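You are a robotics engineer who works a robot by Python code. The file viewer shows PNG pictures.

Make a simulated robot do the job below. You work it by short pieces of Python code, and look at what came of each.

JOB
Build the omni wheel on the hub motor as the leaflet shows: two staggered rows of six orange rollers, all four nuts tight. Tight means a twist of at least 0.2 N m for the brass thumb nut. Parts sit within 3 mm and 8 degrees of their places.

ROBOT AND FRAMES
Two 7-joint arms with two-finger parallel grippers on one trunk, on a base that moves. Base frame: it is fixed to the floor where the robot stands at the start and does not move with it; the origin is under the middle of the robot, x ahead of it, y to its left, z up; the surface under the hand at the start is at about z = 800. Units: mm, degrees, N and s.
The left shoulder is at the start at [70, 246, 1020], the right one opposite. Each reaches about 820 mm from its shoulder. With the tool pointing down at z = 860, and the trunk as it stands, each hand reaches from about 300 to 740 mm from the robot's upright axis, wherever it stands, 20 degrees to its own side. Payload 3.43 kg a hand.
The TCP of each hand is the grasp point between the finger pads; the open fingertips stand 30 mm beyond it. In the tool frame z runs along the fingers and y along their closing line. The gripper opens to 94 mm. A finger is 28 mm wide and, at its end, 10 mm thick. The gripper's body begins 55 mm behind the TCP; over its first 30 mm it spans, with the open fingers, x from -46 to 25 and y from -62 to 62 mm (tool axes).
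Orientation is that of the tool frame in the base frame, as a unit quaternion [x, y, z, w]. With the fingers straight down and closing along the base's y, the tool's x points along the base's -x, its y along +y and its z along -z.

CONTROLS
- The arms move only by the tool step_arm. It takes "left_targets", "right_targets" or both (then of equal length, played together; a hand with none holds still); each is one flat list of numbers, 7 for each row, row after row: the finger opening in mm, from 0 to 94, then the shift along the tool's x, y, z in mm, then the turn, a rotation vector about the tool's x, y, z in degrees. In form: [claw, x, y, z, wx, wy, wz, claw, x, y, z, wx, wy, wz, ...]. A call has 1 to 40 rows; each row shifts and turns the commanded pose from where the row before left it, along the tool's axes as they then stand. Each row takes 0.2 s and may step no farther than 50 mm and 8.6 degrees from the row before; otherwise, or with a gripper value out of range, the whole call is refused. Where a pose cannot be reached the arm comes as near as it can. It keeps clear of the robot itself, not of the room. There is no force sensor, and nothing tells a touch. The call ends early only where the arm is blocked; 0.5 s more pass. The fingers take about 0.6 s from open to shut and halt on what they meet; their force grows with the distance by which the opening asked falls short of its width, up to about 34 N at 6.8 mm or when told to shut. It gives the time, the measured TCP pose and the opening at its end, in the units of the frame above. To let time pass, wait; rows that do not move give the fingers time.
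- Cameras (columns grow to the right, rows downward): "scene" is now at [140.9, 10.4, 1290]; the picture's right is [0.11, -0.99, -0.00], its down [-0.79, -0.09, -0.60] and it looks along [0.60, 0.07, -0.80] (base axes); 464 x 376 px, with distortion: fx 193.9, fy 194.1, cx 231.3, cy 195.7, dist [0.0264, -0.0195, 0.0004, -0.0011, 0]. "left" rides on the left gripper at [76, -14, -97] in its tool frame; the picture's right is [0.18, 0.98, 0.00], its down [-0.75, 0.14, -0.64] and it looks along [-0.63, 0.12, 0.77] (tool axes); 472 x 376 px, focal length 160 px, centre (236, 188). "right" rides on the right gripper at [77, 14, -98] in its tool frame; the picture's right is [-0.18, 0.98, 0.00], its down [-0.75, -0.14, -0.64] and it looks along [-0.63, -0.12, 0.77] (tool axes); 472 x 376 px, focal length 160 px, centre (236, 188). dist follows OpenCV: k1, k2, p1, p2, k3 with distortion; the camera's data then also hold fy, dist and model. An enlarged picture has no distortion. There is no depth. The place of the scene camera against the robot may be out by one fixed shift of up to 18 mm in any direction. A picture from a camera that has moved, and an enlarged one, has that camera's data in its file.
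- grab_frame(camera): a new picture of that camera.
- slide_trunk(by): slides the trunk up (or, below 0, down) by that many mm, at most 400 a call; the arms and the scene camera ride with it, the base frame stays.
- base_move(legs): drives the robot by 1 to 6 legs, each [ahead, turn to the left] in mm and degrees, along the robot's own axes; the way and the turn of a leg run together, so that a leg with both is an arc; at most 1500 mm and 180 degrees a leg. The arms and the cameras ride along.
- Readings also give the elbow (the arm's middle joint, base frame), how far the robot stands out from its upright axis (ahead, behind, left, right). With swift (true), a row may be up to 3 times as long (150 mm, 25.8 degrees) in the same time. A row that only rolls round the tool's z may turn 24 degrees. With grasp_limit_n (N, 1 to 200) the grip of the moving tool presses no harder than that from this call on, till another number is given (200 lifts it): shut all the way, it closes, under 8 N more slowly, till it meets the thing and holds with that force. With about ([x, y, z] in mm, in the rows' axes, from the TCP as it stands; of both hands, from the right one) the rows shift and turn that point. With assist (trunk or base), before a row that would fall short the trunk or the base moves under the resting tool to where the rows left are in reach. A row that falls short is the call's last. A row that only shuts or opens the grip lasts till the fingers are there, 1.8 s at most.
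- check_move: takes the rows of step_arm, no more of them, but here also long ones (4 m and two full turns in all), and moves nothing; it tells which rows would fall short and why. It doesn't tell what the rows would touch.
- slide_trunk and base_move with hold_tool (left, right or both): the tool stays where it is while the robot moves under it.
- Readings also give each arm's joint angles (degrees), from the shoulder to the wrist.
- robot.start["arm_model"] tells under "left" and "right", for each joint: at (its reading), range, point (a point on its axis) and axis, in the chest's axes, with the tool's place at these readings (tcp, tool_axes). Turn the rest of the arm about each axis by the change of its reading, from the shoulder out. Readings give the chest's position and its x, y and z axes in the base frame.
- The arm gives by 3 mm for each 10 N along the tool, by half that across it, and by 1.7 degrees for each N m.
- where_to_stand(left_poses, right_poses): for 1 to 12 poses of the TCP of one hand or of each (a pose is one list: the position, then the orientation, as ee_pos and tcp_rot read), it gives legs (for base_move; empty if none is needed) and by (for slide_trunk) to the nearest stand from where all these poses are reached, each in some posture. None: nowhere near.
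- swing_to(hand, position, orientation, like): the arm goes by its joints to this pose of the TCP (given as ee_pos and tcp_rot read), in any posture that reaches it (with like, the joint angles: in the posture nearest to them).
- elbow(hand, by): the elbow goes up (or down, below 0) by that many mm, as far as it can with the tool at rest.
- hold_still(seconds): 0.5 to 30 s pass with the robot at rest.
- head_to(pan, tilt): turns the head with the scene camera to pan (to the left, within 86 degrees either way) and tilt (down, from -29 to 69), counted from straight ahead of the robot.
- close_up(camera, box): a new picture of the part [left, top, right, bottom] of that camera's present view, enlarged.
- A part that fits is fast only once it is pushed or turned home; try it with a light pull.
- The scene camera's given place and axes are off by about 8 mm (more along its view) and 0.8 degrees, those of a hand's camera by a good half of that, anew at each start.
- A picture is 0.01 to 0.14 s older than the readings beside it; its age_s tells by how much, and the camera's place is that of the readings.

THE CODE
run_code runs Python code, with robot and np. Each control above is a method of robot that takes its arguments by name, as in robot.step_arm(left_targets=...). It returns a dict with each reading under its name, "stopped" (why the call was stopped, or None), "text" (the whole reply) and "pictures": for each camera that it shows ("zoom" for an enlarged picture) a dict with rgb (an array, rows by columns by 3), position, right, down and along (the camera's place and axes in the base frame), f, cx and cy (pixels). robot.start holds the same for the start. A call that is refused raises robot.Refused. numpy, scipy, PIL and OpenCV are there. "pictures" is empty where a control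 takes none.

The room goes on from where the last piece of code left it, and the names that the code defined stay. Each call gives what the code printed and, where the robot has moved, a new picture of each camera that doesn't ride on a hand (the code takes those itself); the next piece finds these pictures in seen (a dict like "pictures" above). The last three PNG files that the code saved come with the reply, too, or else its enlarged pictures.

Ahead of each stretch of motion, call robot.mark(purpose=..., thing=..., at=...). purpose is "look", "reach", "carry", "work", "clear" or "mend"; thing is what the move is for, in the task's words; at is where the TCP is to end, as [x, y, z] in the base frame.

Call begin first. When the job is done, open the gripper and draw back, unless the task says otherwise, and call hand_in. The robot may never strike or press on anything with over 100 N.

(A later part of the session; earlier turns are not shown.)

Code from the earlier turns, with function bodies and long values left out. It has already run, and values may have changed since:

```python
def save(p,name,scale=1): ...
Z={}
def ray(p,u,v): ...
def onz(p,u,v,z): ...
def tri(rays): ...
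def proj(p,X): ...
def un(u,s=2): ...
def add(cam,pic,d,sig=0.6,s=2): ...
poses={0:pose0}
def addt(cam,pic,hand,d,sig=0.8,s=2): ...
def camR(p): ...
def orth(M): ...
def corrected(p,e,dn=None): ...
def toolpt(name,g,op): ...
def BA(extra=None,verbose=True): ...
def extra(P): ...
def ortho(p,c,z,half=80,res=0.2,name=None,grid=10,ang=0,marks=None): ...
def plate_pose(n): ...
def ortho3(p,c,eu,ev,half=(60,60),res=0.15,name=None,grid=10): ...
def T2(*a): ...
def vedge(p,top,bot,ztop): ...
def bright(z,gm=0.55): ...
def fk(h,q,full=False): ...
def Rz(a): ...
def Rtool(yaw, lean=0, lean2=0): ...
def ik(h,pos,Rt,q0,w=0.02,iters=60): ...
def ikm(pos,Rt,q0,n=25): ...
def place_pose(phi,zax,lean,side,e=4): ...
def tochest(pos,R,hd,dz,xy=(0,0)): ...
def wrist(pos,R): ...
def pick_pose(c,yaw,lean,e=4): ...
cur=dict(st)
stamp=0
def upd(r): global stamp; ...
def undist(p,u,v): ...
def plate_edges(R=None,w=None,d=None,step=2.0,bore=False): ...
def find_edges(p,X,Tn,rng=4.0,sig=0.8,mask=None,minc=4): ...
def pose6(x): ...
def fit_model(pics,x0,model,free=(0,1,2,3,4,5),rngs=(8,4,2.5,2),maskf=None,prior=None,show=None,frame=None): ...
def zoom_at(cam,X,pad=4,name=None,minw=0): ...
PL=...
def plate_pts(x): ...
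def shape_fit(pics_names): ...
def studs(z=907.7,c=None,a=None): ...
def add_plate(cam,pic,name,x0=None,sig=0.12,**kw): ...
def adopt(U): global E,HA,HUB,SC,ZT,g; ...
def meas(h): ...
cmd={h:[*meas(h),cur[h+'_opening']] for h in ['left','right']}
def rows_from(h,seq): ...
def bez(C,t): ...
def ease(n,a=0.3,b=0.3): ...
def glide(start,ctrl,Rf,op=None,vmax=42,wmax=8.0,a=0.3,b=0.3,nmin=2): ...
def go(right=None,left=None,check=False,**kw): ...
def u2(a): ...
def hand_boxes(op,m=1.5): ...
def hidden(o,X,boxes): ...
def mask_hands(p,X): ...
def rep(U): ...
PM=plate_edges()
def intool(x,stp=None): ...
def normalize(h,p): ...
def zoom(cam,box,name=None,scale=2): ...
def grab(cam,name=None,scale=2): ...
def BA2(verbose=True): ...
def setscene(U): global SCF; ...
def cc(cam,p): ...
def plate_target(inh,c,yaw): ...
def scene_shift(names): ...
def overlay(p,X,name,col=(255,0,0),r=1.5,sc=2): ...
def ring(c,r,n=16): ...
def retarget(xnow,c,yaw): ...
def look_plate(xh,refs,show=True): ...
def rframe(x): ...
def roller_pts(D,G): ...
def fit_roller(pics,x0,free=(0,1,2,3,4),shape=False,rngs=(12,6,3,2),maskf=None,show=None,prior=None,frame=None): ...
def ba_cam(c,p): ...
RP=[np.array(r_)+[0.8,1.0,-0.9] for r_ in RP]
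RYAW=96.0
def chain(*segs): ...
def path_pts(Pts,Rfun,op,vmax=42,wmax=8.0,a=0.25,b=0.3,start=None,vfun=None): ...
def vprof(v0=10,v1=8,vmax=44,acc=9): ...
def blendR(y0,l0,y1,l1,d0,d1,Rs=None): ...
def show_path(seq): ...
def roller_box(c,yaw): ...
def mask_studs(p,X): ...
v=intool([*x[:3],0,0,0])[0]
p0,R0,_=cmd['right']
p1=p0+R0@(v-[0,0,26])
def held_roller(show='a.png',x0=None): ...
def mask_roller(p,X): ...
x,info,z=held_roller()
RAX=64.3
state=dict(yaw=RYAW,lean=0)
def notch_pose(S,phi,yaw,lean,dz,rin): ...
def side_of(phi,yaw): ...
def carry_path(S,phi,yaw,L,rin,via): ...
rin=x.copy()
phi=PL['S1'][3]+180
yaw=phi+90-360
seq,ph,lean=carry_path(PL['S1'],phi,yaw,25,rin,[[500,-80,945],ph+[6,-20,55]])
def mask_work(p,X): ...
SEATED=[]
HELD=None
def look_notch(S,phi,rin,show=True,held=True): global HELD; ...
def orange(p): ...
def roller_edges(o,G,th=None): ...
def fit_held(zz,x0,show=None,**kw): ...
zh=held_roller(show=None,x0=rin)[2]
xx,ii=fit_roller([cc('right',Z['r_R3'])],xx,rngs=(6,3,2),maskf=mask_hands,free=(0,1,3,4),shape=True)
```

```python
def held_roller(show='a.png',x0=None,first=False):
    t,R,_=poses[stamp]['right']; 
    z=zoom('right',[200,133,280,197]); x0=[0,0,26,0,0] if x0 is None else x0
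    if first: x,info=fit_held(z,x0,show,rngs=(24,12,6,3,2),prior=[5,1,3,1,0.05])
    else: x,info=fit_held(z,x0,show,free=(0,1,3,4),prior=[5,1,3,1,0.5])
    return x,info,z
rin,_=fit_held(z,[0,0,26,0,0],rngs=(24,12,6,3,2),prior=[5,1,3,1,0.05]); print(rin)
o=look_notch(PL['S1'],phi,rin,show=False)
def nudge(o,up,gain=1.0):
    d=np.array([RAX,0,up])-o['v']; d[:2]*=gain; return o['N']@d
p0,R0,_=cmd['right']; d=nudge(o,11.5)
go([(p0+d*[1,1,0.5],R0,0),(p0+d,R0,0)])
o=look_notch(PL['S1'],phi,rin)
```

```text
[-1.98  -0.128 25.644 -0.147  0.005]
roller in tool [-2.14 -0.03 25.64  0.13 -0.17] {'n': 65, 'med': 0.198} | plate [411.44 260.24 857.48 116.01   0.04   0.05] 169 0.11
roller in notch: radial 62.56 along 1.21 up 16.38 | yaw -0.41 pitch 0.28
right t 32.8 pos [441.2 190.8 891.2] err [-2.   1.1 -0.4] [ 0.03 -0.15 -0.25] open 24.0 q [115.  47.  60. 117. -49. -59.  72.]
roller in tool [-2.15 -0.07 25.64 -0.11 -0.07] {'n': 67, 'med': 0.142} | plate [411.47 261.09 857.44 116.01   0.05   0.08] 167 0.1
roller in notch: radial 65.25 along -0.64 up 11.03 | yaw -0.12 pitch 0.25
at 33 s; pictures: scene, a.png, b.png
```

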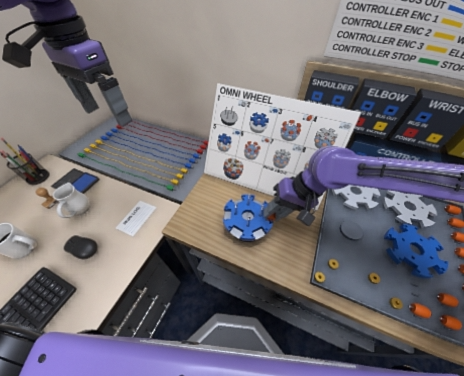

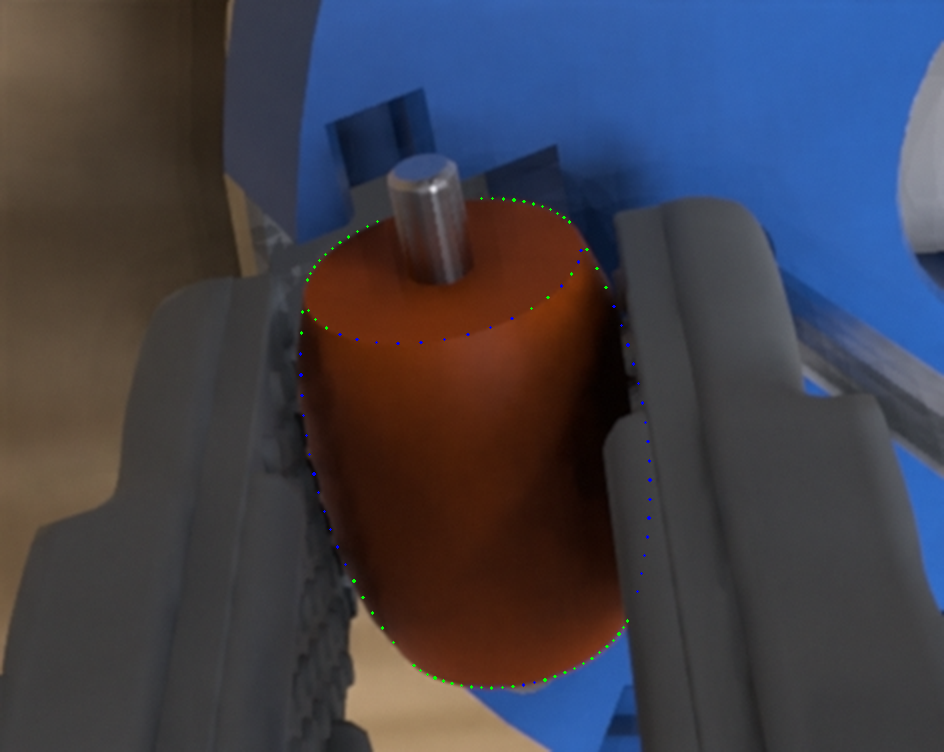

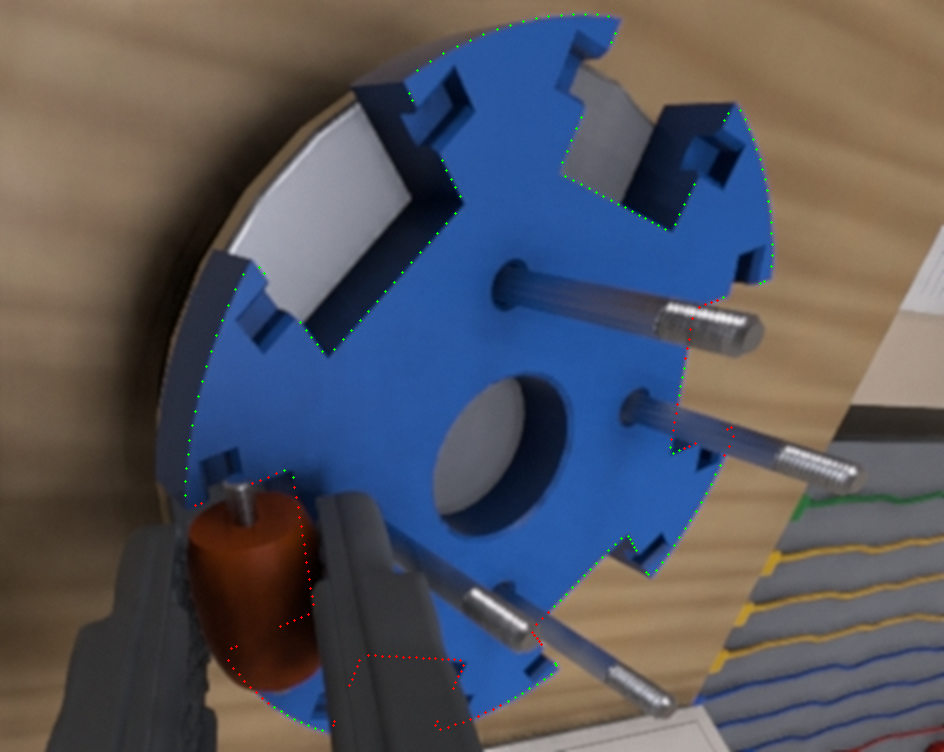

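```python
p0,R0,_=cmd['right']; d=nudge(o,-0.6,0.7)
go([(p0+d*[1,1,0.2],R0,0),(p0+d*[1,1,0.55],R0,0),(p0+d*[1,1,0.85],R0,0),(p0+d,R0,0)])
o=look_notch(PL['S1'],phi,rin)
zoom_at('scene',np.r_[plate_pts(PL['S1']),studs(ZT)],name='c.png');
```

```text
right t 33.9 pos [442.5 192.  879.5] err [-0.8  1.5 -0.5] [ 0.05 -0.26 -0.27] open 24.0 q [114.  46.  59. 117. -51. -58.  71.]
roller in tool [-2.19 -0.08 25.64 -0.33 -0.03] {'n': 53, 'med': 0.143} | plate [411.81 260.47 857.25 115.96   0.08  -0.04] 164 0.11
roller in notch: radial 64.62 along 0.49 up -0.74 | yaw 0.09 pitch 0.29
at 34 s; pictures: scene, a.png, b.png, c.png
```

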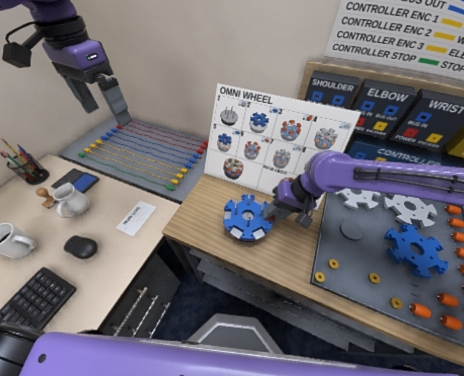

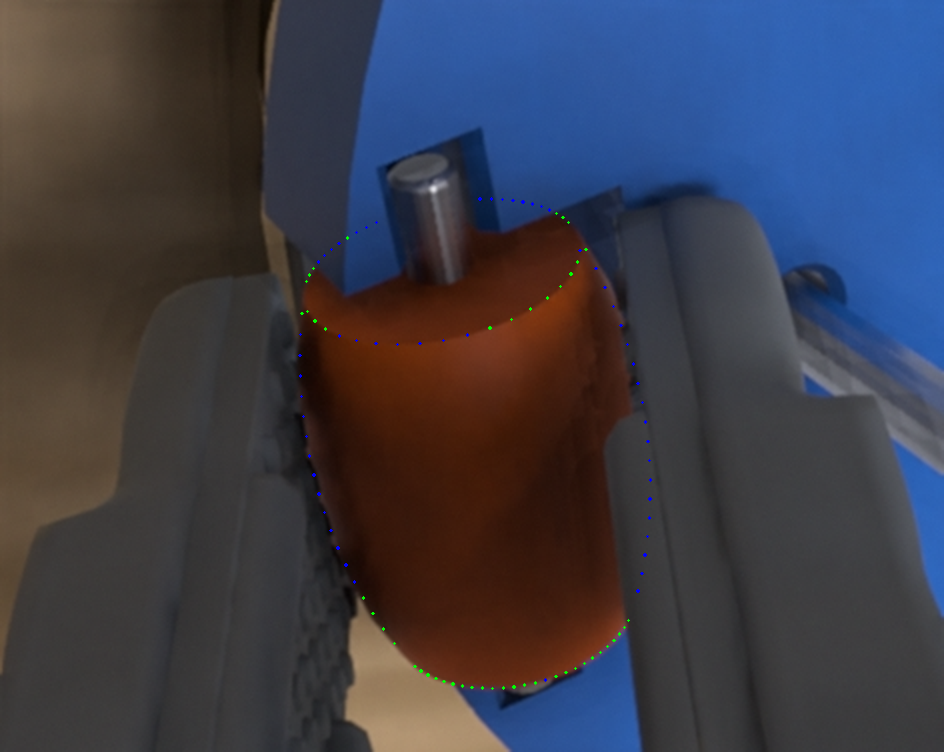

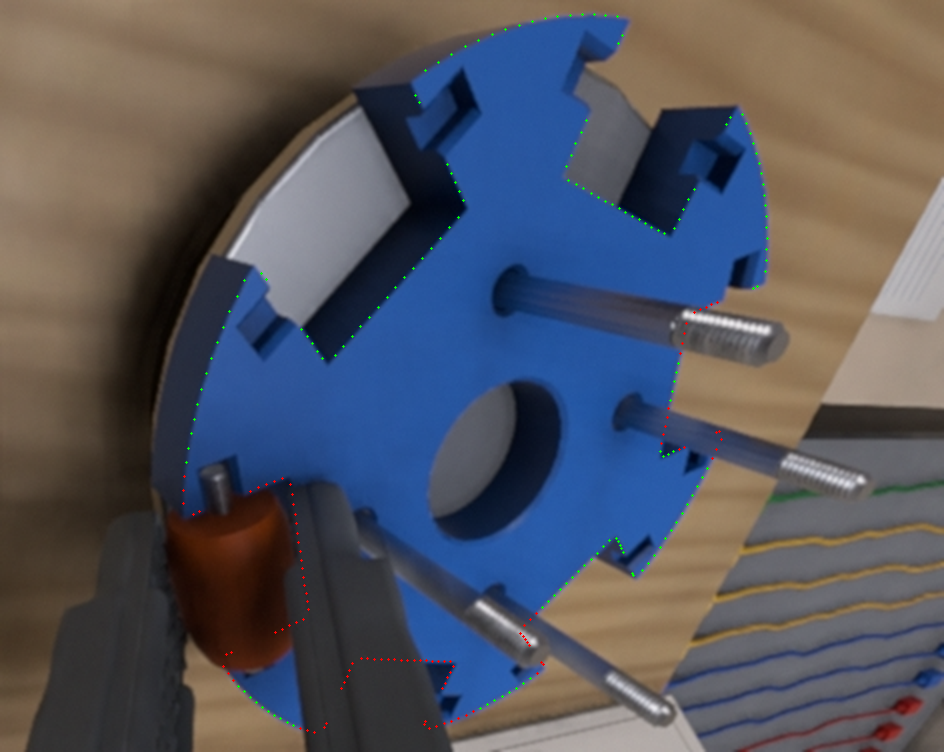

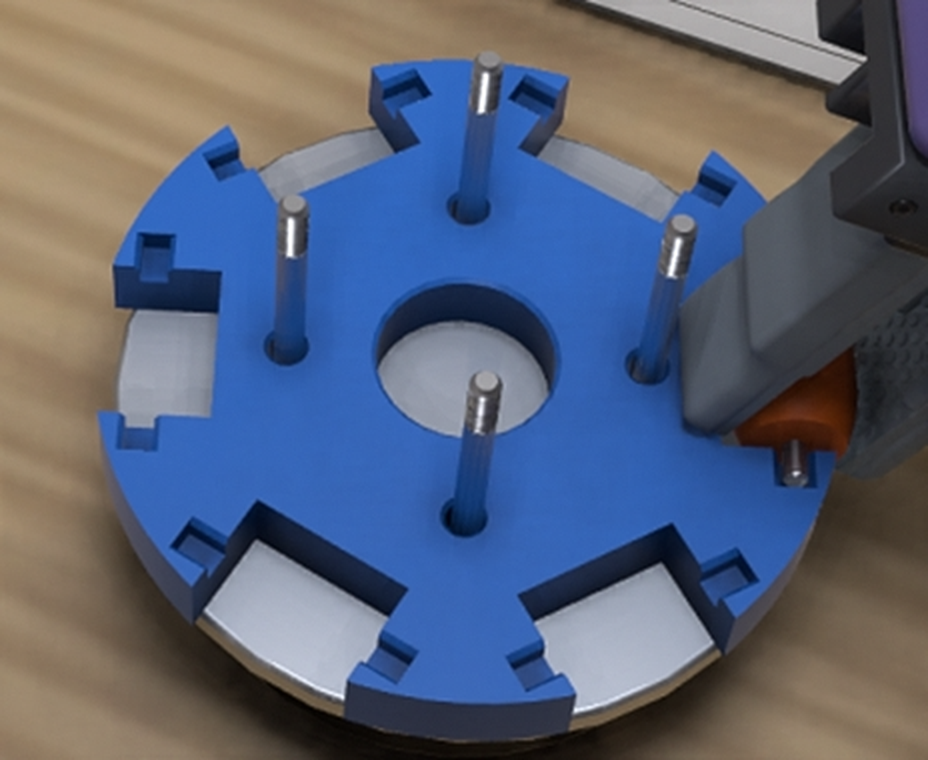

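```python
def release(op=30.5):
    p0,R0,_=cmd['right']
    robot.mark(purpose='clear',thing='orange roller',at=list(map(float,p0)))
    go([(p0,R0,op)])
release()
zoom('right',[200,133,280,197],'a.png')
zoom_at('scene',np.r_[plate_pts(PL['S1']),studs(ZT)],name='c.png')
def reach_path(i,lean,via,yaw=RYAW):
    pp,Rp=pick_pose(RP[i],yaw,lean); ph=pp+[0,0,32]; p0,R0,o0=cmd['right']
    back=-R0[:,2]*0.6+np.array([0,0,0.4])
    pts=[p0+back*20,p0+back*50+[0,0,25]]+via+[ph+[0,0,50],ph+[0,0,12],ph]
    seq=path_pts(pts,blendR(state['yaw'],state['lean'],yaw,lean,40,30),lambda l:o0 if l<40 else 38,vfun=vprof(v0=8,v1=5,acc=8))
    return seq,pp
RP=[np.array([r_[0],r_[1],818.2]) for r_ in RP]
seq,pp=reach_path(4,0,[[505,-70,945]]); show_path(seq); go(seq,check=True);
```

```text
right t 34.8 pos [442.9 190.3 878.1] err [-0.4 -0.2 -1.9] [ 0.05 -0.26 -0.27] open 30.2 q [114.  46.  59. 117. -51. -58.  71.]
[445 188 892] [446 184 912] [449 174 936] [457 140 946] [467  98 949] [477  56 949] [485  12 947] [490 -31 945] [492 -74 943] [ 490 -118  940] [ 483 -161  936] [ 474 -199  932] [ 467 -231  926] [ 461 -255  916] [ 459 -261  898] [ 459 -261  884] [ 459 -261  876]
17 rows: every row is in reach
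at 35 s; pictures: scene, a.png, c.png
```

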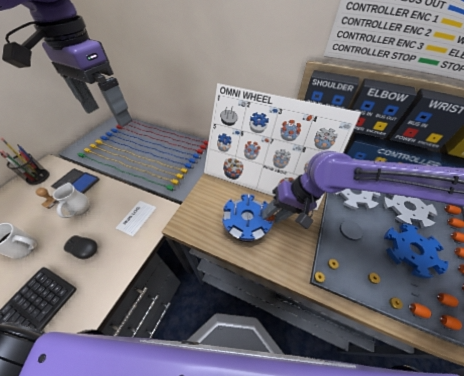

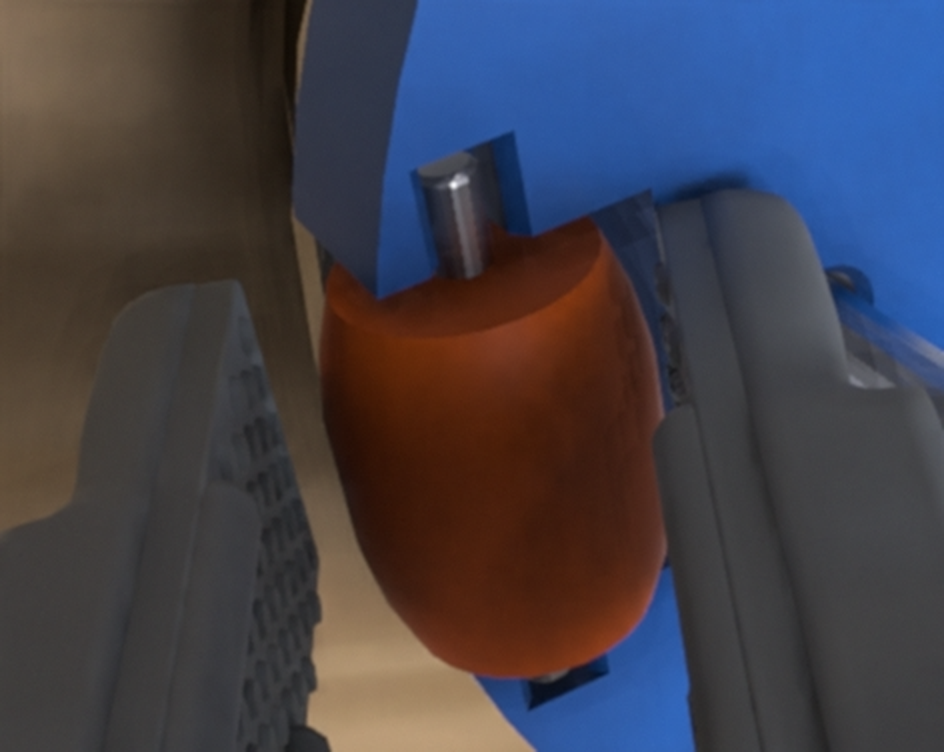

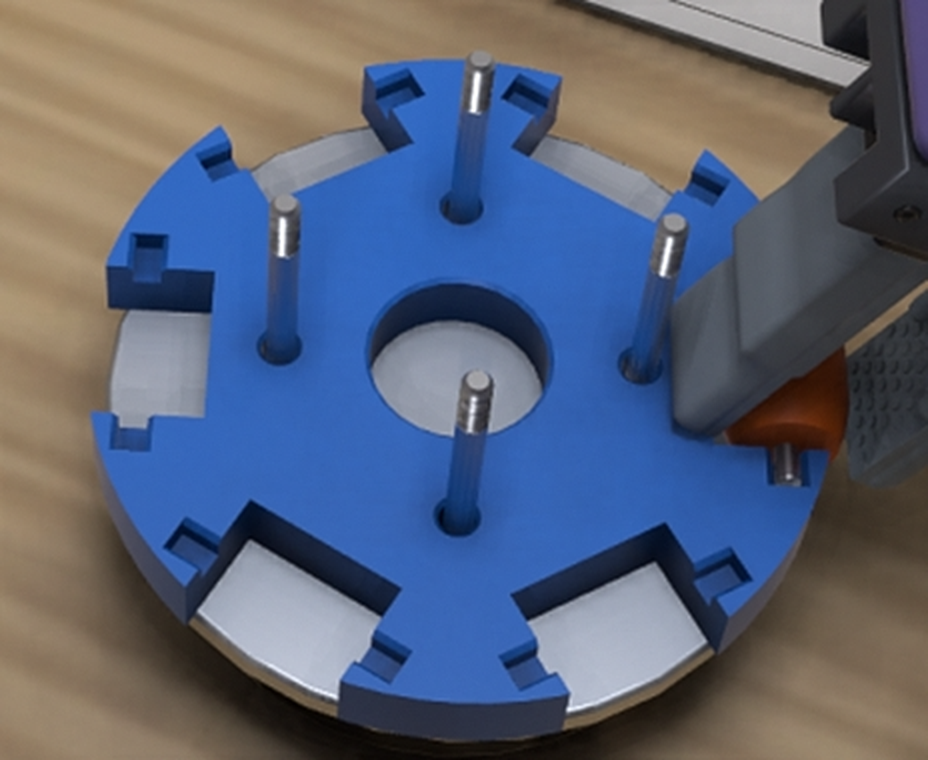

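```python
sh=scene_shift(['G1','B2'])
zs=zoom_at('scene',np.r_[plate_pts(PL['S1']),studs(ZT)]); ps=cc('scene',zs); ps['position']=ps['position']+sh
SEATED=[(np.array(PL['S1'][:3])+64*u2(phi)+[0,0,-4],u2(phi+90))]
print(fit_model([ps],PL['S1'],PM,maskf=mask_work,rngs=(10,5,2.5,2)))
zl=zoom_at('left',np.r_[plate_pts(PL['S1']),studs(ZT)],name='a.png')
print(fit_model([cc('left',zl)],PL['S1'],PM,maskf=mask_work,rngs=(10,5,2.5,2)))
zp=zoom_at('right',plate_pts(PL['S1']))
print(fit_model([cc('right',zp)],PL['S1'],PM,maskf=mask_work,rngs=(20,10,5,2.5,2),show='b.png'))
print(cur['chest position'],cur['robot x, y, heading'],cur['chest axes'],poses[stamp]['right'][0]-cmd['right'][0],poses[stamp-1]['right'][0]-cmd['right'][0])
zoom_at('left',studs(ZT)[3:4]+[[0,0,-35]],minw=80,name='c.png');
```

```text
G1 [-0.089  0.245 -0.003] {'n': 118, 'med': 0.07252327721999269, 'inl': 0.923728813559322}
B2 [ 0.3    0.168 -0.326] {'n': 267, 'med': 0.07136756977731529, 'inl': 0.9775280898876404}
(array([411.809, 261.013, 857.364, 116.135,  -0.009,  -0.038]), {'n': 219, 'med': 0.08803933361310612, 'inl': 0.9954337899543378})
(array([411.034, 259.143, 857.213, 116.162,  -0.128,  -0.061]), {'n': 216, 'med': 0.07104845316186177, 'inl': 0.9861111111111112})
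(array([411.478, 261.347, 857.205, 116.081,   0.072,   0.039]), {'n': 163, 'med': 0.08651385946219355, 'inl': 0.9754601226993865})
[11.6, 88.3, 1080.0] [13.1, 88.9, 24.0] [[0.9134, 0.4072, -0.0002], [-0.4072, 0.9134, 0.0003], [0.0003, -0.0002, 1.0]] [-0.065  0.112 -1.109] [-0.094  1.395 -0.307]
at 35 s; pictures: a.png, b.png, c.png
```

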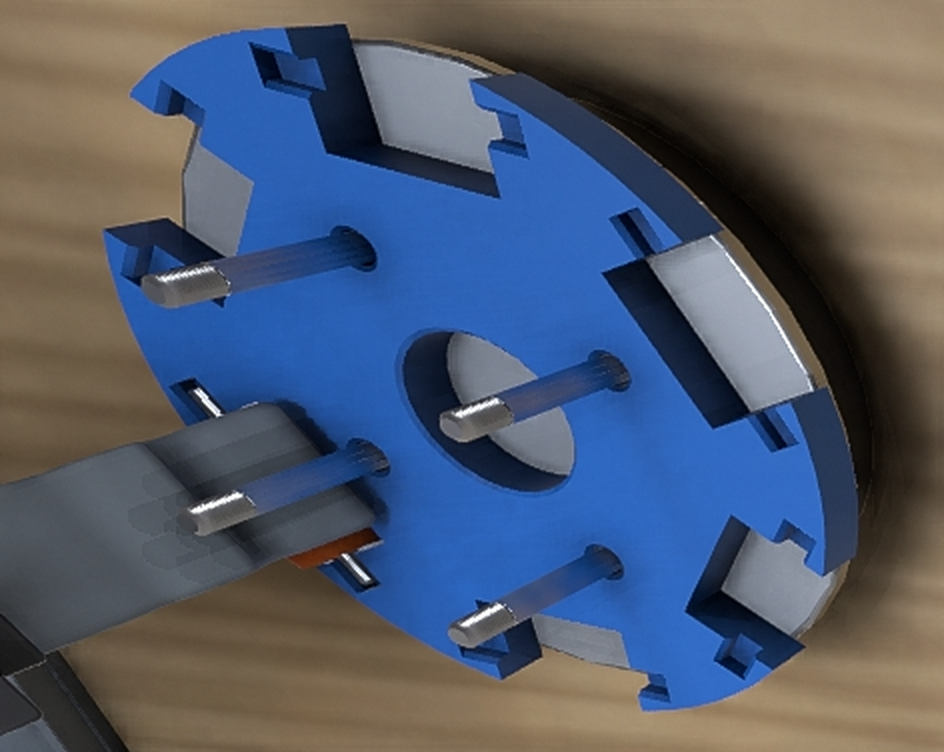

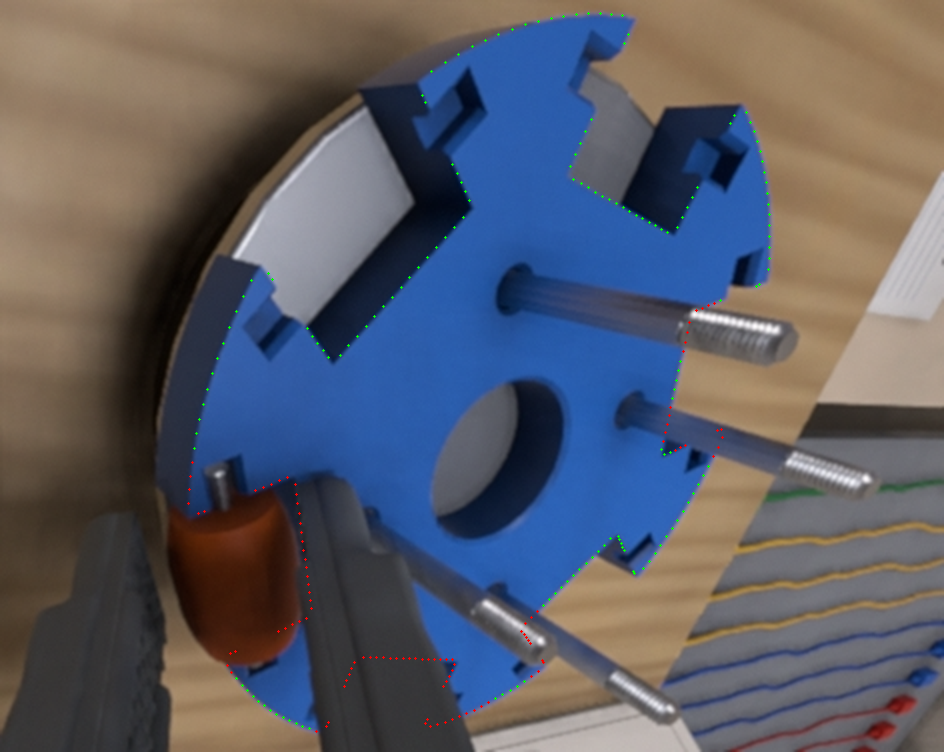

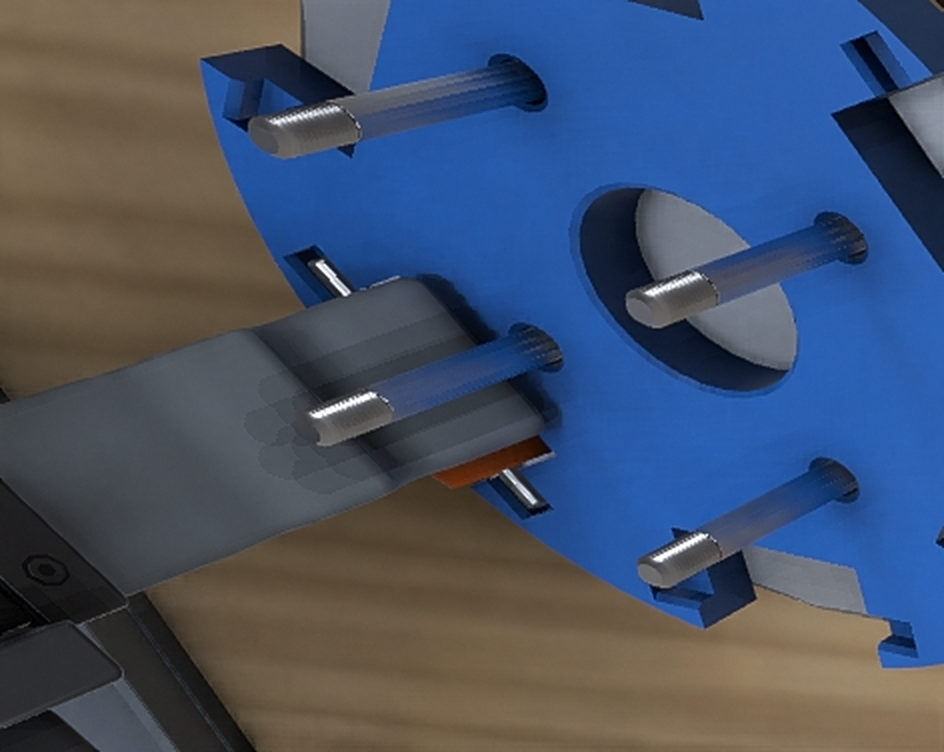

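```python
def circ_model(r,n=20):
    a=np.arange(n)*2*np.pi/n; return np.stack([r*np.cos(a),r*np.sin(a),0*a],1),np.stack([-np.sin(a),np.cos(a),0*a],1)
def stud_model(o,zs=(-3,-6,-9,-12)):
    """silhouettes of the studs and far rims of their tips, in the hub frame (origin at the tips' height); o camera in that frame"""
    X=[];T=[]
    for i in range(4):
        c=36*u2(90*i); d=c-o; d[2]=0; d/=np.linalg.norm(d); n=np.array([-d[1],d[0],0])
        for z in zs:
            for s in(-1,1): X.append(c+s*3.0*n+[0,0,z]); T.append([0,0,1.])
    return np.array(X),np.array(T)
p9=cc('scene',Z['s_S1']); p9['position']=p9['position']+[-0.202,0.186,0.086]
for p,uv in [(cc('scene',Z['s2_hub']),[(470,438.5),(308.5,291),(472,169.5),(635.5,307)]),(p9,[(479,380),(288,203),(481,60),(676,222)])]:
    Q=np.array([onz(p,un(u),un(v),ZT) for u,v in uv]); print(Q.mean(0))
save(zs,'a.png',2)
print(zs['cx'],zs['cy'],zs['f'],Z['s_S1']['cx'],Z['s_S1']['cy'],Z['s_S1']['f'])
overlay(ps,np.concatenate([ring(s,2.1,8) for s in studs(ZT)]),'a.png',r=1)
overlay(p9,np.concatenate([ring(s,2.1,8) for s in studs(ZT)]),'b.png',r=1)
```

```text
[412.094 259.21  908.396]
[411.988 259.561 908.396]
110.7 40.2 1414.4 108.7 40.1 1411.7
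at 35 s; pictures: a.png, b.png
```

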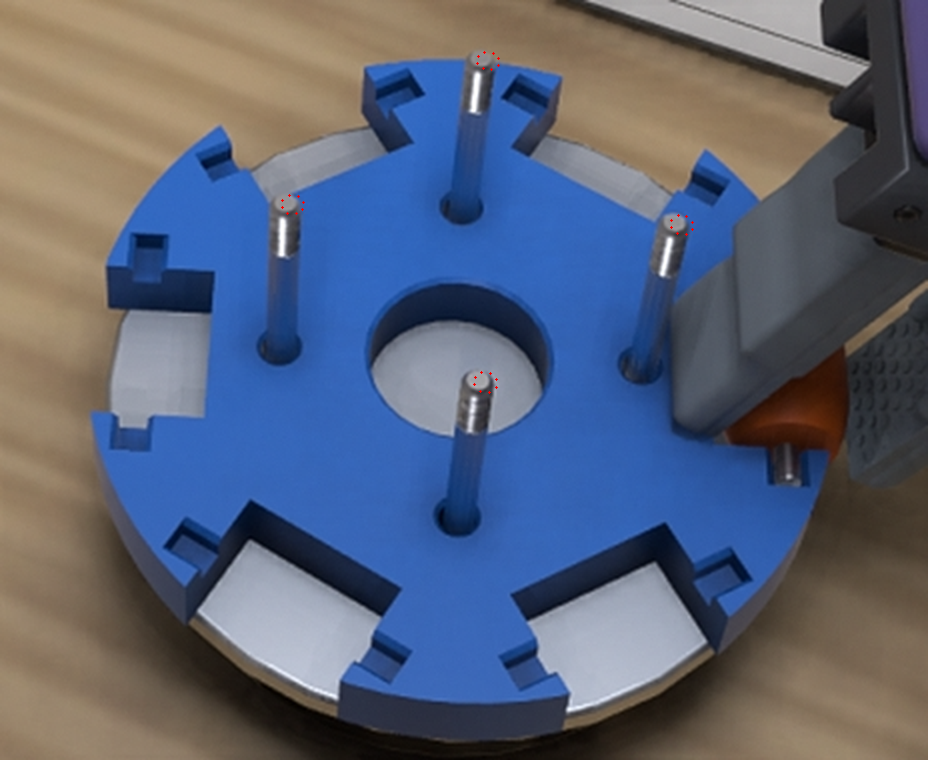

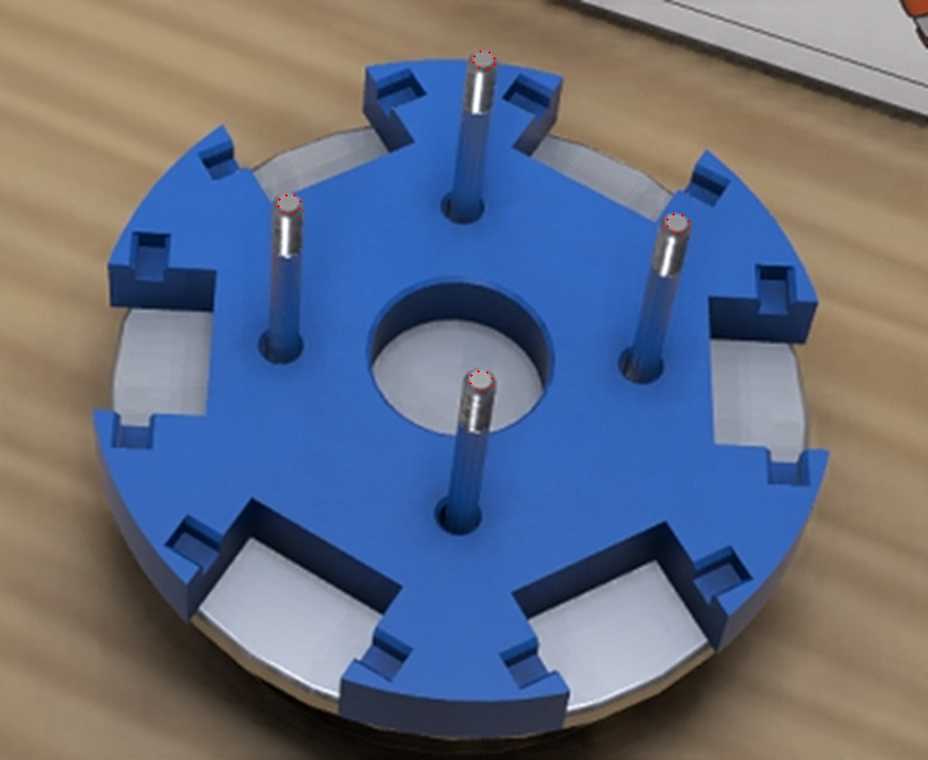

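```python
xp,_=fit_model([cc('right',zp)],PL['S1'],PM,maskf=mask_work,rngs=(20,10,5,2.5,2))
t,R,op=poses[stamp]['right']; c,Rp=pose6(xp); N=Rp@Rz(180)
for nm,v in [('inner tip edge',[0,op/2,30]),('inner tip edge+1',[0,op/2+1,30]),('back corner',[0,op/2+10.3,30]),('step',[0,op/2+15.5,2])]:
    print(nm,N.T@(t+R@v-c))
print(np.array(o['xp']), o['v'])
t0_,R0_,op0=poses[stamp-1]['right']; c0,Rp0=pose6(o['xp']); N0=Rp0@Rz(180)
for nm,v in [('inner tip edge',[0,op0/2,30]),('back corner',[0,op0/2+10.3,30]),('tcp',[0,0,0])]: print('before',nm,N0.T@(t0_+R0_@v-c0))
print('tcp now',N.T@(t-c))
zz=zoom('right',[235,125,315,189],'a.png')
pz=cc('right',zz)
overlay(pz,np.array([t+R@[13.3,y,z] for y in(op/2+1,op/2+10.3) for z in np.linspace(2,30,8)]+list(ring(c+N@[36,0,0],3))),'a.png')
```

```text
inner tip edge [51.098 -2.392  0.99 ]
inner tip edge+1 [50.191 -2.389  1.412]
back corner [41.76  -2.353  5.337]
step [48.863 -2.476 32.916]
[411.812 260.467 857.245 115.961   0.08   -0.038] [64.625  0.487 -0.739]
before inner tip edge [51.825 -1.668  0.404]
before back corner [42.486 -1.645  4.749]
before tcp [75.36  -1.791 22.541]
tcp now [77.448 -2.602 21.814]
at 35 s; pictures: a.png
```

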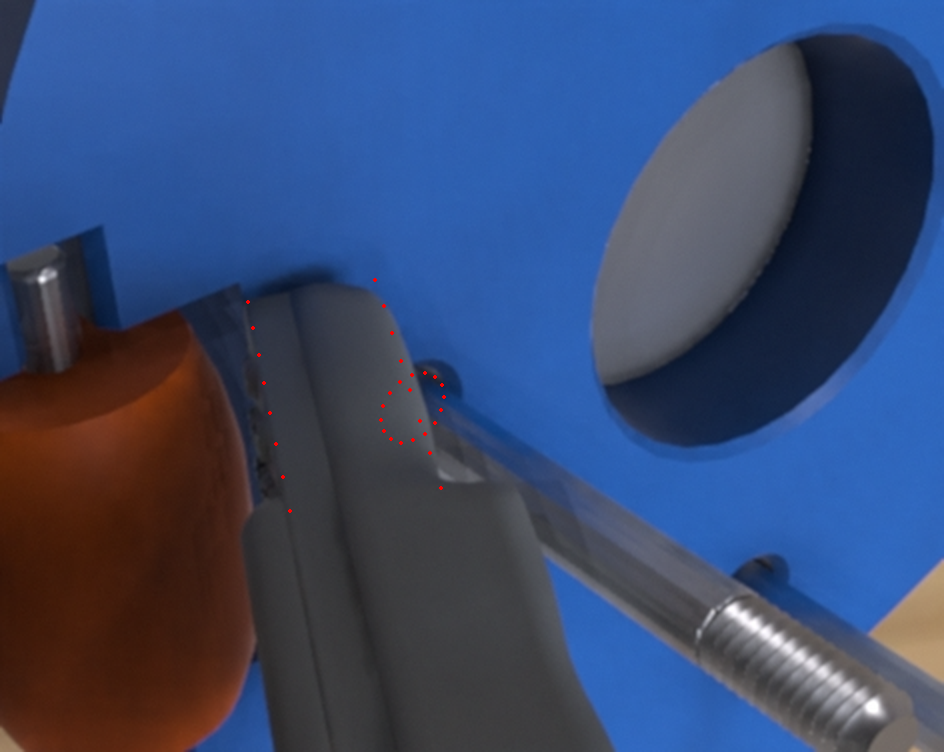

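```python
PL['S1']=[411.8,261.0,857.25,116.1,0,0]; HUB=np.array([411.6,260.4])
def reach_roller(i,lean,via,yaw=RYAW):
    seq,pp=reach_path(i,lean,via,yaw)
    r=go(seq,check=True)
    if 'every row is in reach' not in r['text']: show_path(seq); raise RuntimeError('reach')
    robot.mark(purpose='reach',thing='orange roller',at=list(map(float,pp)))
    go(seq); state.update(yaw=yaw,lean=lean,i=i,pp=pp)
    zr=zoom_at('right',roller_box(RP[i],RYAW),minw=80)
    x,info=fit_roller([cc('right',zr)],[*RP[i],RYAW,0],rngs=(30,15,6,3,2),maskf=mask_hands,show='a.png',prior=[9,9,9,9,0.1])
    t,R,_=poses[stamp]['right']; v=R.T@(x[:3]-t); state['v']=v; state['x']=x
    print('roller',x.round(2),info,'in tool',v.round(2)); return x,info
def grasp_roller():
    p0,R0,_=cmd['right']; pa=p0+R0@(state['v']-[0,0,26]); pn=state['pp']
    p1=pn+(pa-pn)*0.6; print('aim',pa-pn)
    seq=[(p0+(p1-p0)*[s**0.5,s**0.5,s],R0,38) for s in (0.25,0.6,0.87,1)]+[(p1,R0,0)]
    go(seq,grasp_limit_n=15)
    x,info,z=held_roller(show='b.png',first=True); print('held',x.round(2),info); state['rin']=x; return x,info
x,info=reach_roller(4,0,[[505,-70,945]])
assert info['med']<0.5 and np.abs(state['v']-[0,0,58]).max()<5
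grasp_roller()
sh=scene_shift(['G1'])
zs=zoom_at('scene',np.r_[plate_pts(PL['S1']),studs(ZT)],name='c.png'); ps=cc('scene',zs); ps['position']=ps['position']+sh
print(fit_model([ps],PL['S1'],PM,maskf=mask_work,rngs=(10,5,2.5,2)))
```

```text
17 rows: every row is in reach
right t 38.7 pos [ 458.  -260.4  873.9] err [-1.2  0.9 -2.3] [-0.15 -0.17 -0.16] open 38.1 q [ 127.  130.   65.  130.  -53. -138.  -17.]
roller [ 458.54 -261.44  817.69   95.85    0.04] {'n': 96, 'med': 0.251} in tool [ 0.86 -0.22 56.79]
aim [ 0.313 -0.837  1.207]
right t 41.0 pos [ 458.9 -261.   844.8] err [-0.5  0.8 -0.1] [-0.08 -0.09 -0.16] open 24.1 q [ 129.  133.   59.  129.  -62. -133.  -22.]
held [ 0.26 -0.07 26.07 -0.05  0.01] {'n': 66, 'med': 0.154}
G1 [-0.307  0.236  1.499] {'n': 270, 'med': 0.08458550721300173, 'inl': 1.0}
(array([411.613, 261.046, 857.511, 116.138,   0.009,  -0.029]), {'n': 231, 'med': 0.08410216911706268, 'inl': 1.0})
at 41 s; pictures: scene, a.png, b.png, c.png
```

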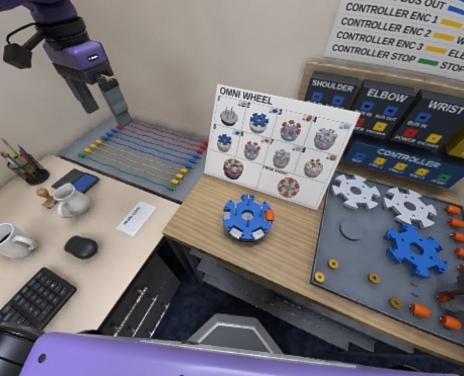

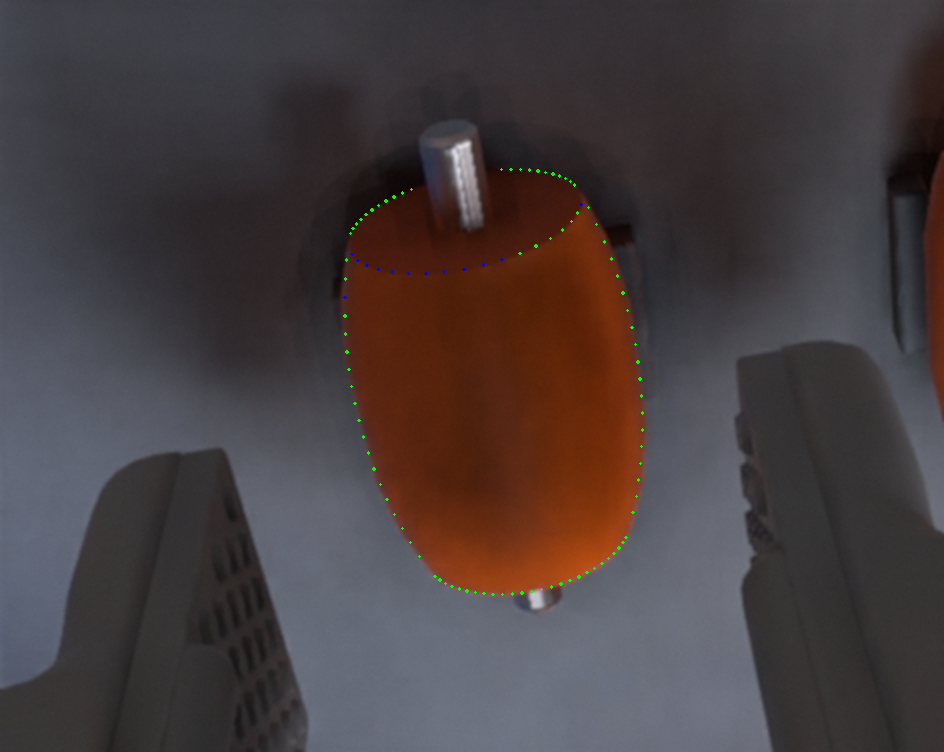

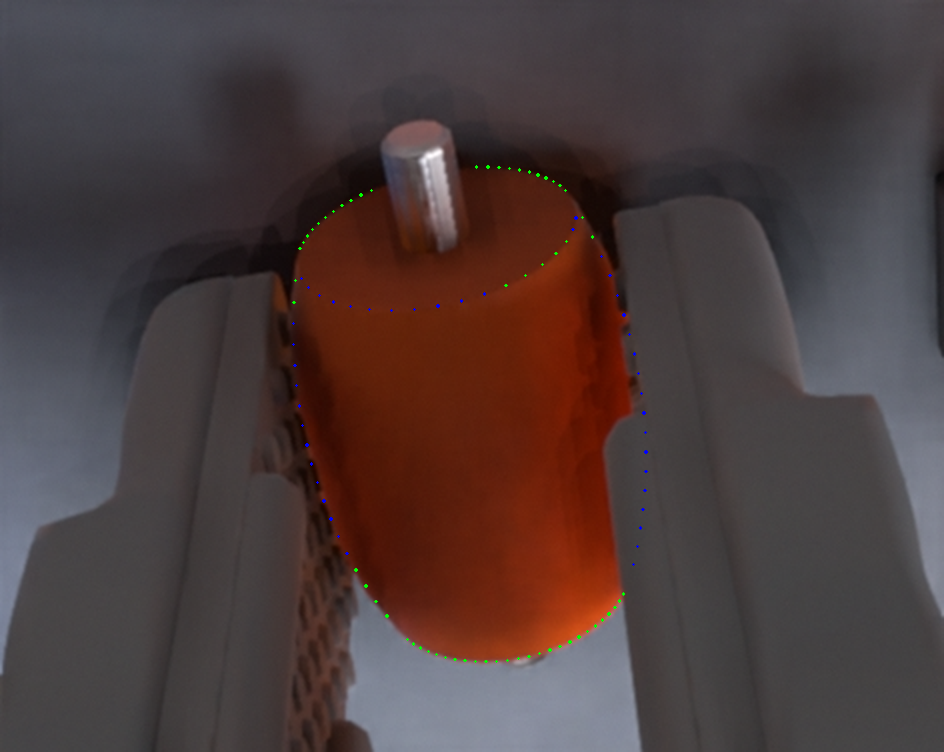

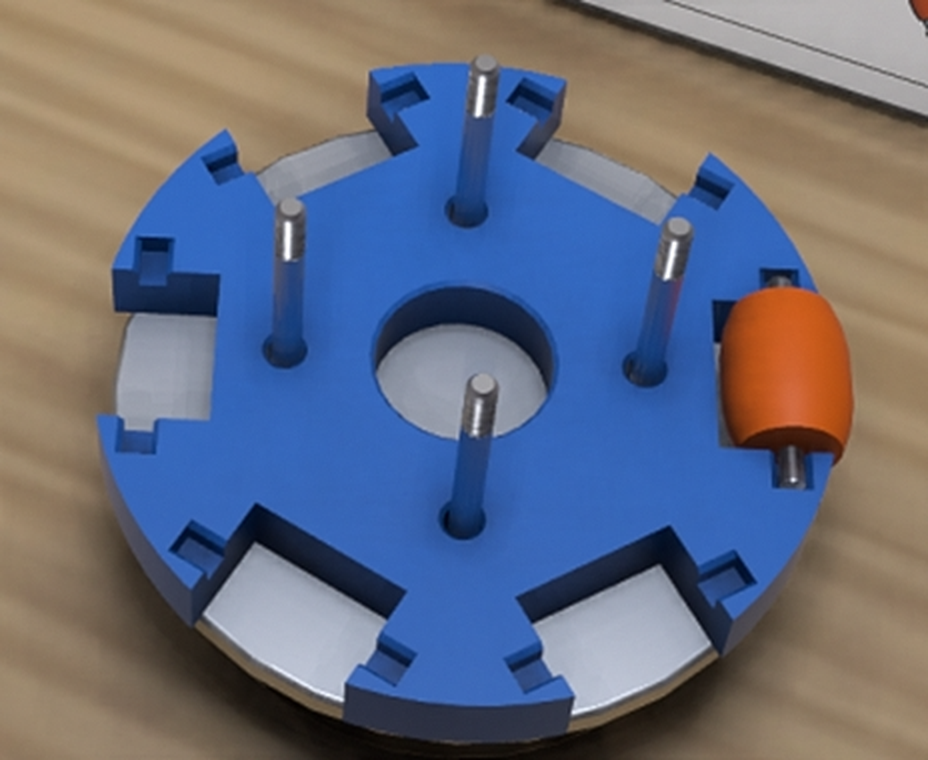

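```python
def carry_roller(Sn,phi,yaw,L,via,hover=14.5):
    S=PL[Sn]; rin=state['rin']; lean=L*side_of(phi,yaw); ph,Rh=notch_pose(S,phi,yaw,lean,hover,rin); p0=cmd['right'][0]
    pts=[p0+[0,0,15],p0+[0,0,60]]+via(ph)+[ph+[0,0,12],ph]
    seq=path_pts(pts,blendR(state['yaw'],state['lean'],yaw,lean,25,45),0,vfun=vprof(v0=9,v1=3,acc=8))
    # clearance of the roller and fingertips from the studs
    dm=99
    for (pa,Ra,_),(pb,Rb,_) in zip(seq[:-1],seq[1:]):
        for f in np.linspace(0,1,6):
            p_=pa+(pb-pa)*f; Q=np.array([p_+Ra@[a,b,z] for a,b,z in [(x_,y_,z_) for x_ in(-14,0,14) for y_ in(-22,0,22) for z_ in(30,15)]+[(x_,0,39) for x_ in(-16,0,16)]+[(-24,0,28),(24,0,28)]])
            for s in studs(ZT): dm=min(dm,np.hypot(np.maximum(np.linalg.norm(Q[:,:2]-s[:2],axis=1)-3,0),np.maximum(Q[:,2]-ZT,0)).min())
    print('least gap to a stud',round(dm,1))
    r=go(seq,check=True)
    if 'every row is in reach' not in r['text'] or dm<2: show_path(seq); raise RuntimeError('reach')
    robot.mark(purpose='carry',thing='orange roller',at=list(map(float,ph-[0,0,hover])))
    go(seq); state.update(yaw=yaw,lean=lean,phi=phi,S=Sn)
    state['o']=look_notch(S,phi,rin); return state['o']
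def sink(up,gain=0.75,show=True):
    o=state['o']; p0,R0,_=cmd['right']; d=nudge(o,up,gain)
    fr=(0.5,1) if abs(d[2])<7 else (0.2,0.55,0.85,1)
    go([(p0+d*[1,1,f],R0,0) for f in fr])
    state['o']=look_notch(PL[state['S']],state['phi'],state['rin'],show=show); return state['o']
def release(op=30.0,shift=1.5):
    p0,R0,_=cmd['right']; y=R0[:,1]*np.sign(R0[:,1]@u2(state['phi'])); y=y*[1,1,0]
    robot.mark(purpose='clear',thing='orange roller',at=list(map(float,p0+y*shift)))
    go([(p0+y*shift*0.3,R0,op),(p0+y*shift,R0,op)])
    S=PL[state['S']]; SEATED.append((np.array(S[:3])+64*u2(state['phi'])+[0,0,-4],u2(state['phi']+90)))
PL['S1']=[411.7,261.0,857.3,116.12,0,0]
o=carry_roller('S1',356.12,86.12,24,lambda ph:[[505,-70,945],ph+[5,-35,55]])
```

```text
least gap to a stud 8.8
19 rows: every row is in reach
right t 45.3 pos [484.8 255.1 896.2] err [-1.6 -1.1  0.6] [ 0.   -0.24 -0.35] open 24.1 q [ 101.   21.   73.   77.  -22. -101.   19.]
roller in tool [ 0.18  0.2  26.07 -1.91 -0.38] {'n': 60, 'med': 0.127} | plate [410.79 260.77 857.53 116.35  -0.13   0.41] 165 0.19
roller in notch: radial 64.01 along -0.08 up 15.39 | yaw 1.05 pitch 1.21
at 45 s; pictures: scene, a.png, b.png
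```

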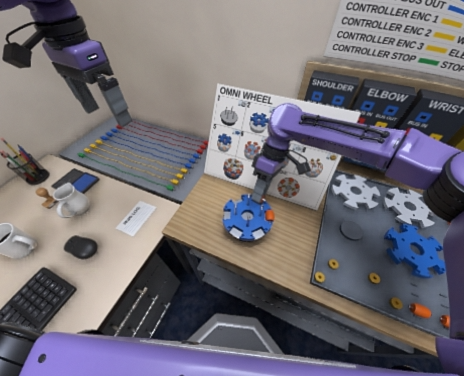

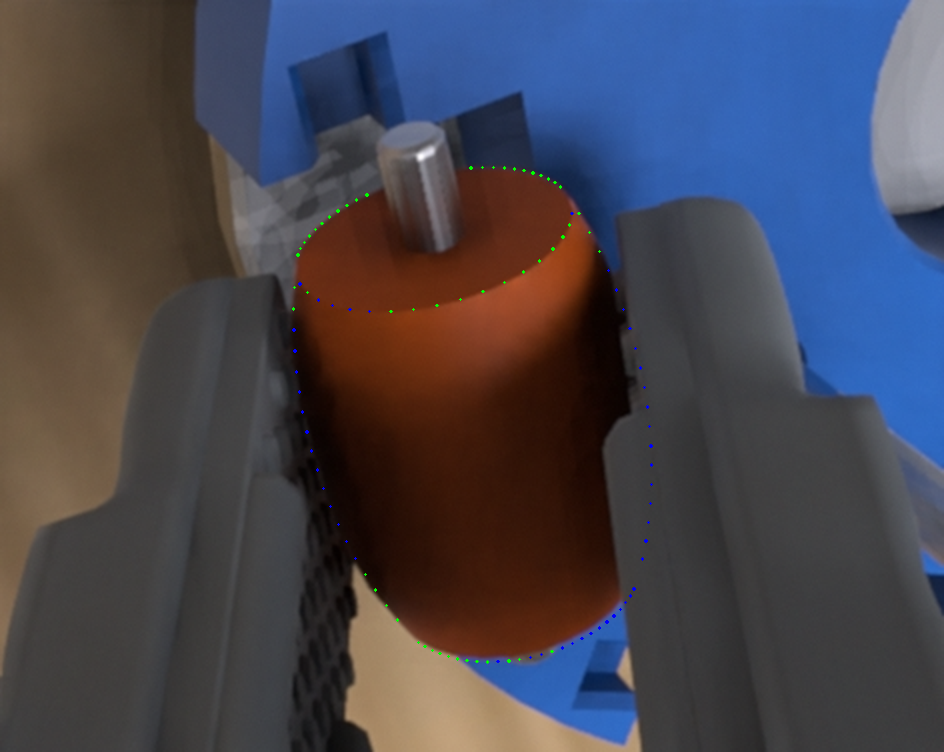

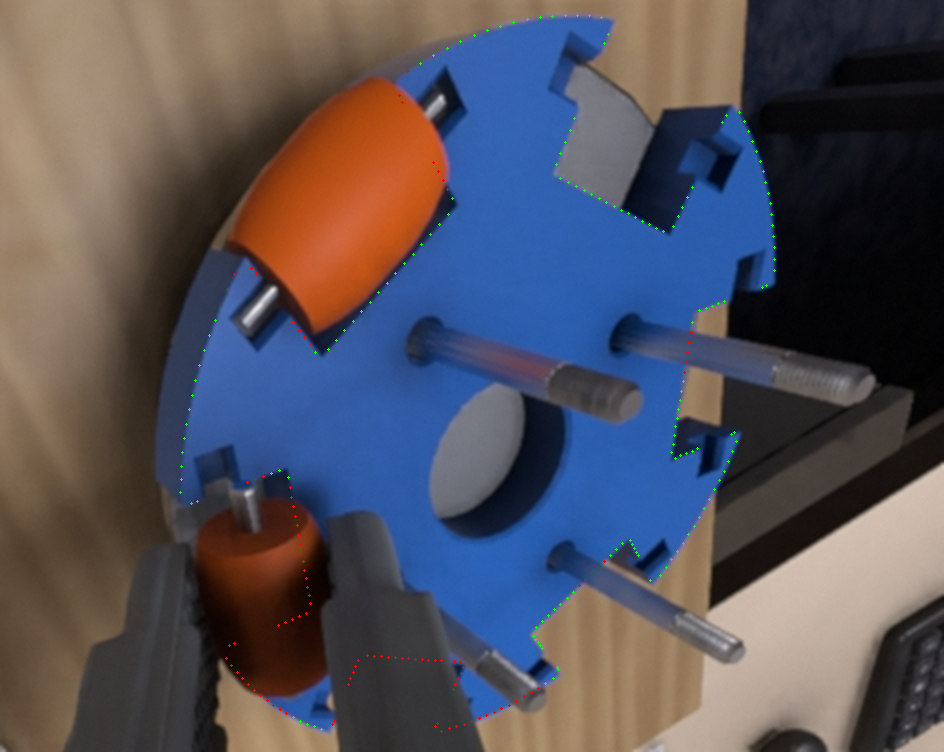

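```python
def look_notch(S,phi,rin,show=True):
    global HELD
    z=zoom('right',[200,133,280,197]); xr,info=fit_held(z,rin,'a.png' if show else None,free=(0,1,3,4),prior=[5,0.1,3,0.1,0.3],rngs=(6,3,2))
    moved=np.abs(xr-rin)
    if moved[0]<0.4 and moved[4]<1.5: xr=0.5*(xr+rin)
    else: print('ROLLER MOVED IN GRIP',xr-rin)
    t,R,_=poses[stamp]['right']; cr,Rr=rframe(xr); cw=t+R@cr; aw=R@Rr[:,0]; HELD=(cw,aw)
    zp=zoom_at('right',plate_pts(S)); xp,ip=fit_model([cc('right',zp)],S,PM,maskf=mask_work,rngs=(20,10,5,2.5,2,1.5),show='b.png' if show else None,prior=[9,9,9,9,.02,.02]); HELD=None
    c,Rp=pose6(xp); N=Rp@Rz(phi-S[3]); v=N.T@(cw-c); a=N.T@aw; a*=np.sign(a[1])
    print('roller in tool',xr.round(2),info,'| plate',xp.round(2),ip['n'],round(ip['med'],2))
    print('roller in notch: radial %.2f along %.2f up %.2f | yaw %.2f pitch %.2f'%(v[0],v[1],v[2],-np.degrees(a[0]),np.degrees(a[2])))
    return dict(v=v,a=a,N=N,xr=xr,xp=xp,cw=cw,zp=zp,ok=ip['med']<0.25 and ip['n']>90)
state['o']=look_notch(PL['S1'],state['phi'],state['rin'],show=False)
o=sink(0.5)
```

```text
roller in tool [ 0.22  0.07 26.07 -0.96 -0.19] {'n': 60, 'med': 0.158} | plate [410.76 260.78 857.53 116.34  -0.08   0.41] 170 0.17
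roller in notch: radial 64.17 along -0.10 up 15.34 | yaw 0.26 pitch 0.62
right t 46.5 pos [485.1 255.9 883.2] err [-1.3 -0.3  2.4] [-0.08 -0.31 -0.33] open 24.1 q [  98.   21.   74.   76.  -25. -101.   19.]
roller in tool [ 0.39 -0.   26.07 -0.7   0.3 ] {'n': 60, 'med': 0.277} | plate [410.01 261.46 857.48 116.23  -0.06   0.34] 171 0.2
roller in notch: radial 65.36 along -0.04 up 1.95 | yaw 0.29 pitch -0.02
at 47 s; pictures: scene, a.png, b.png
```

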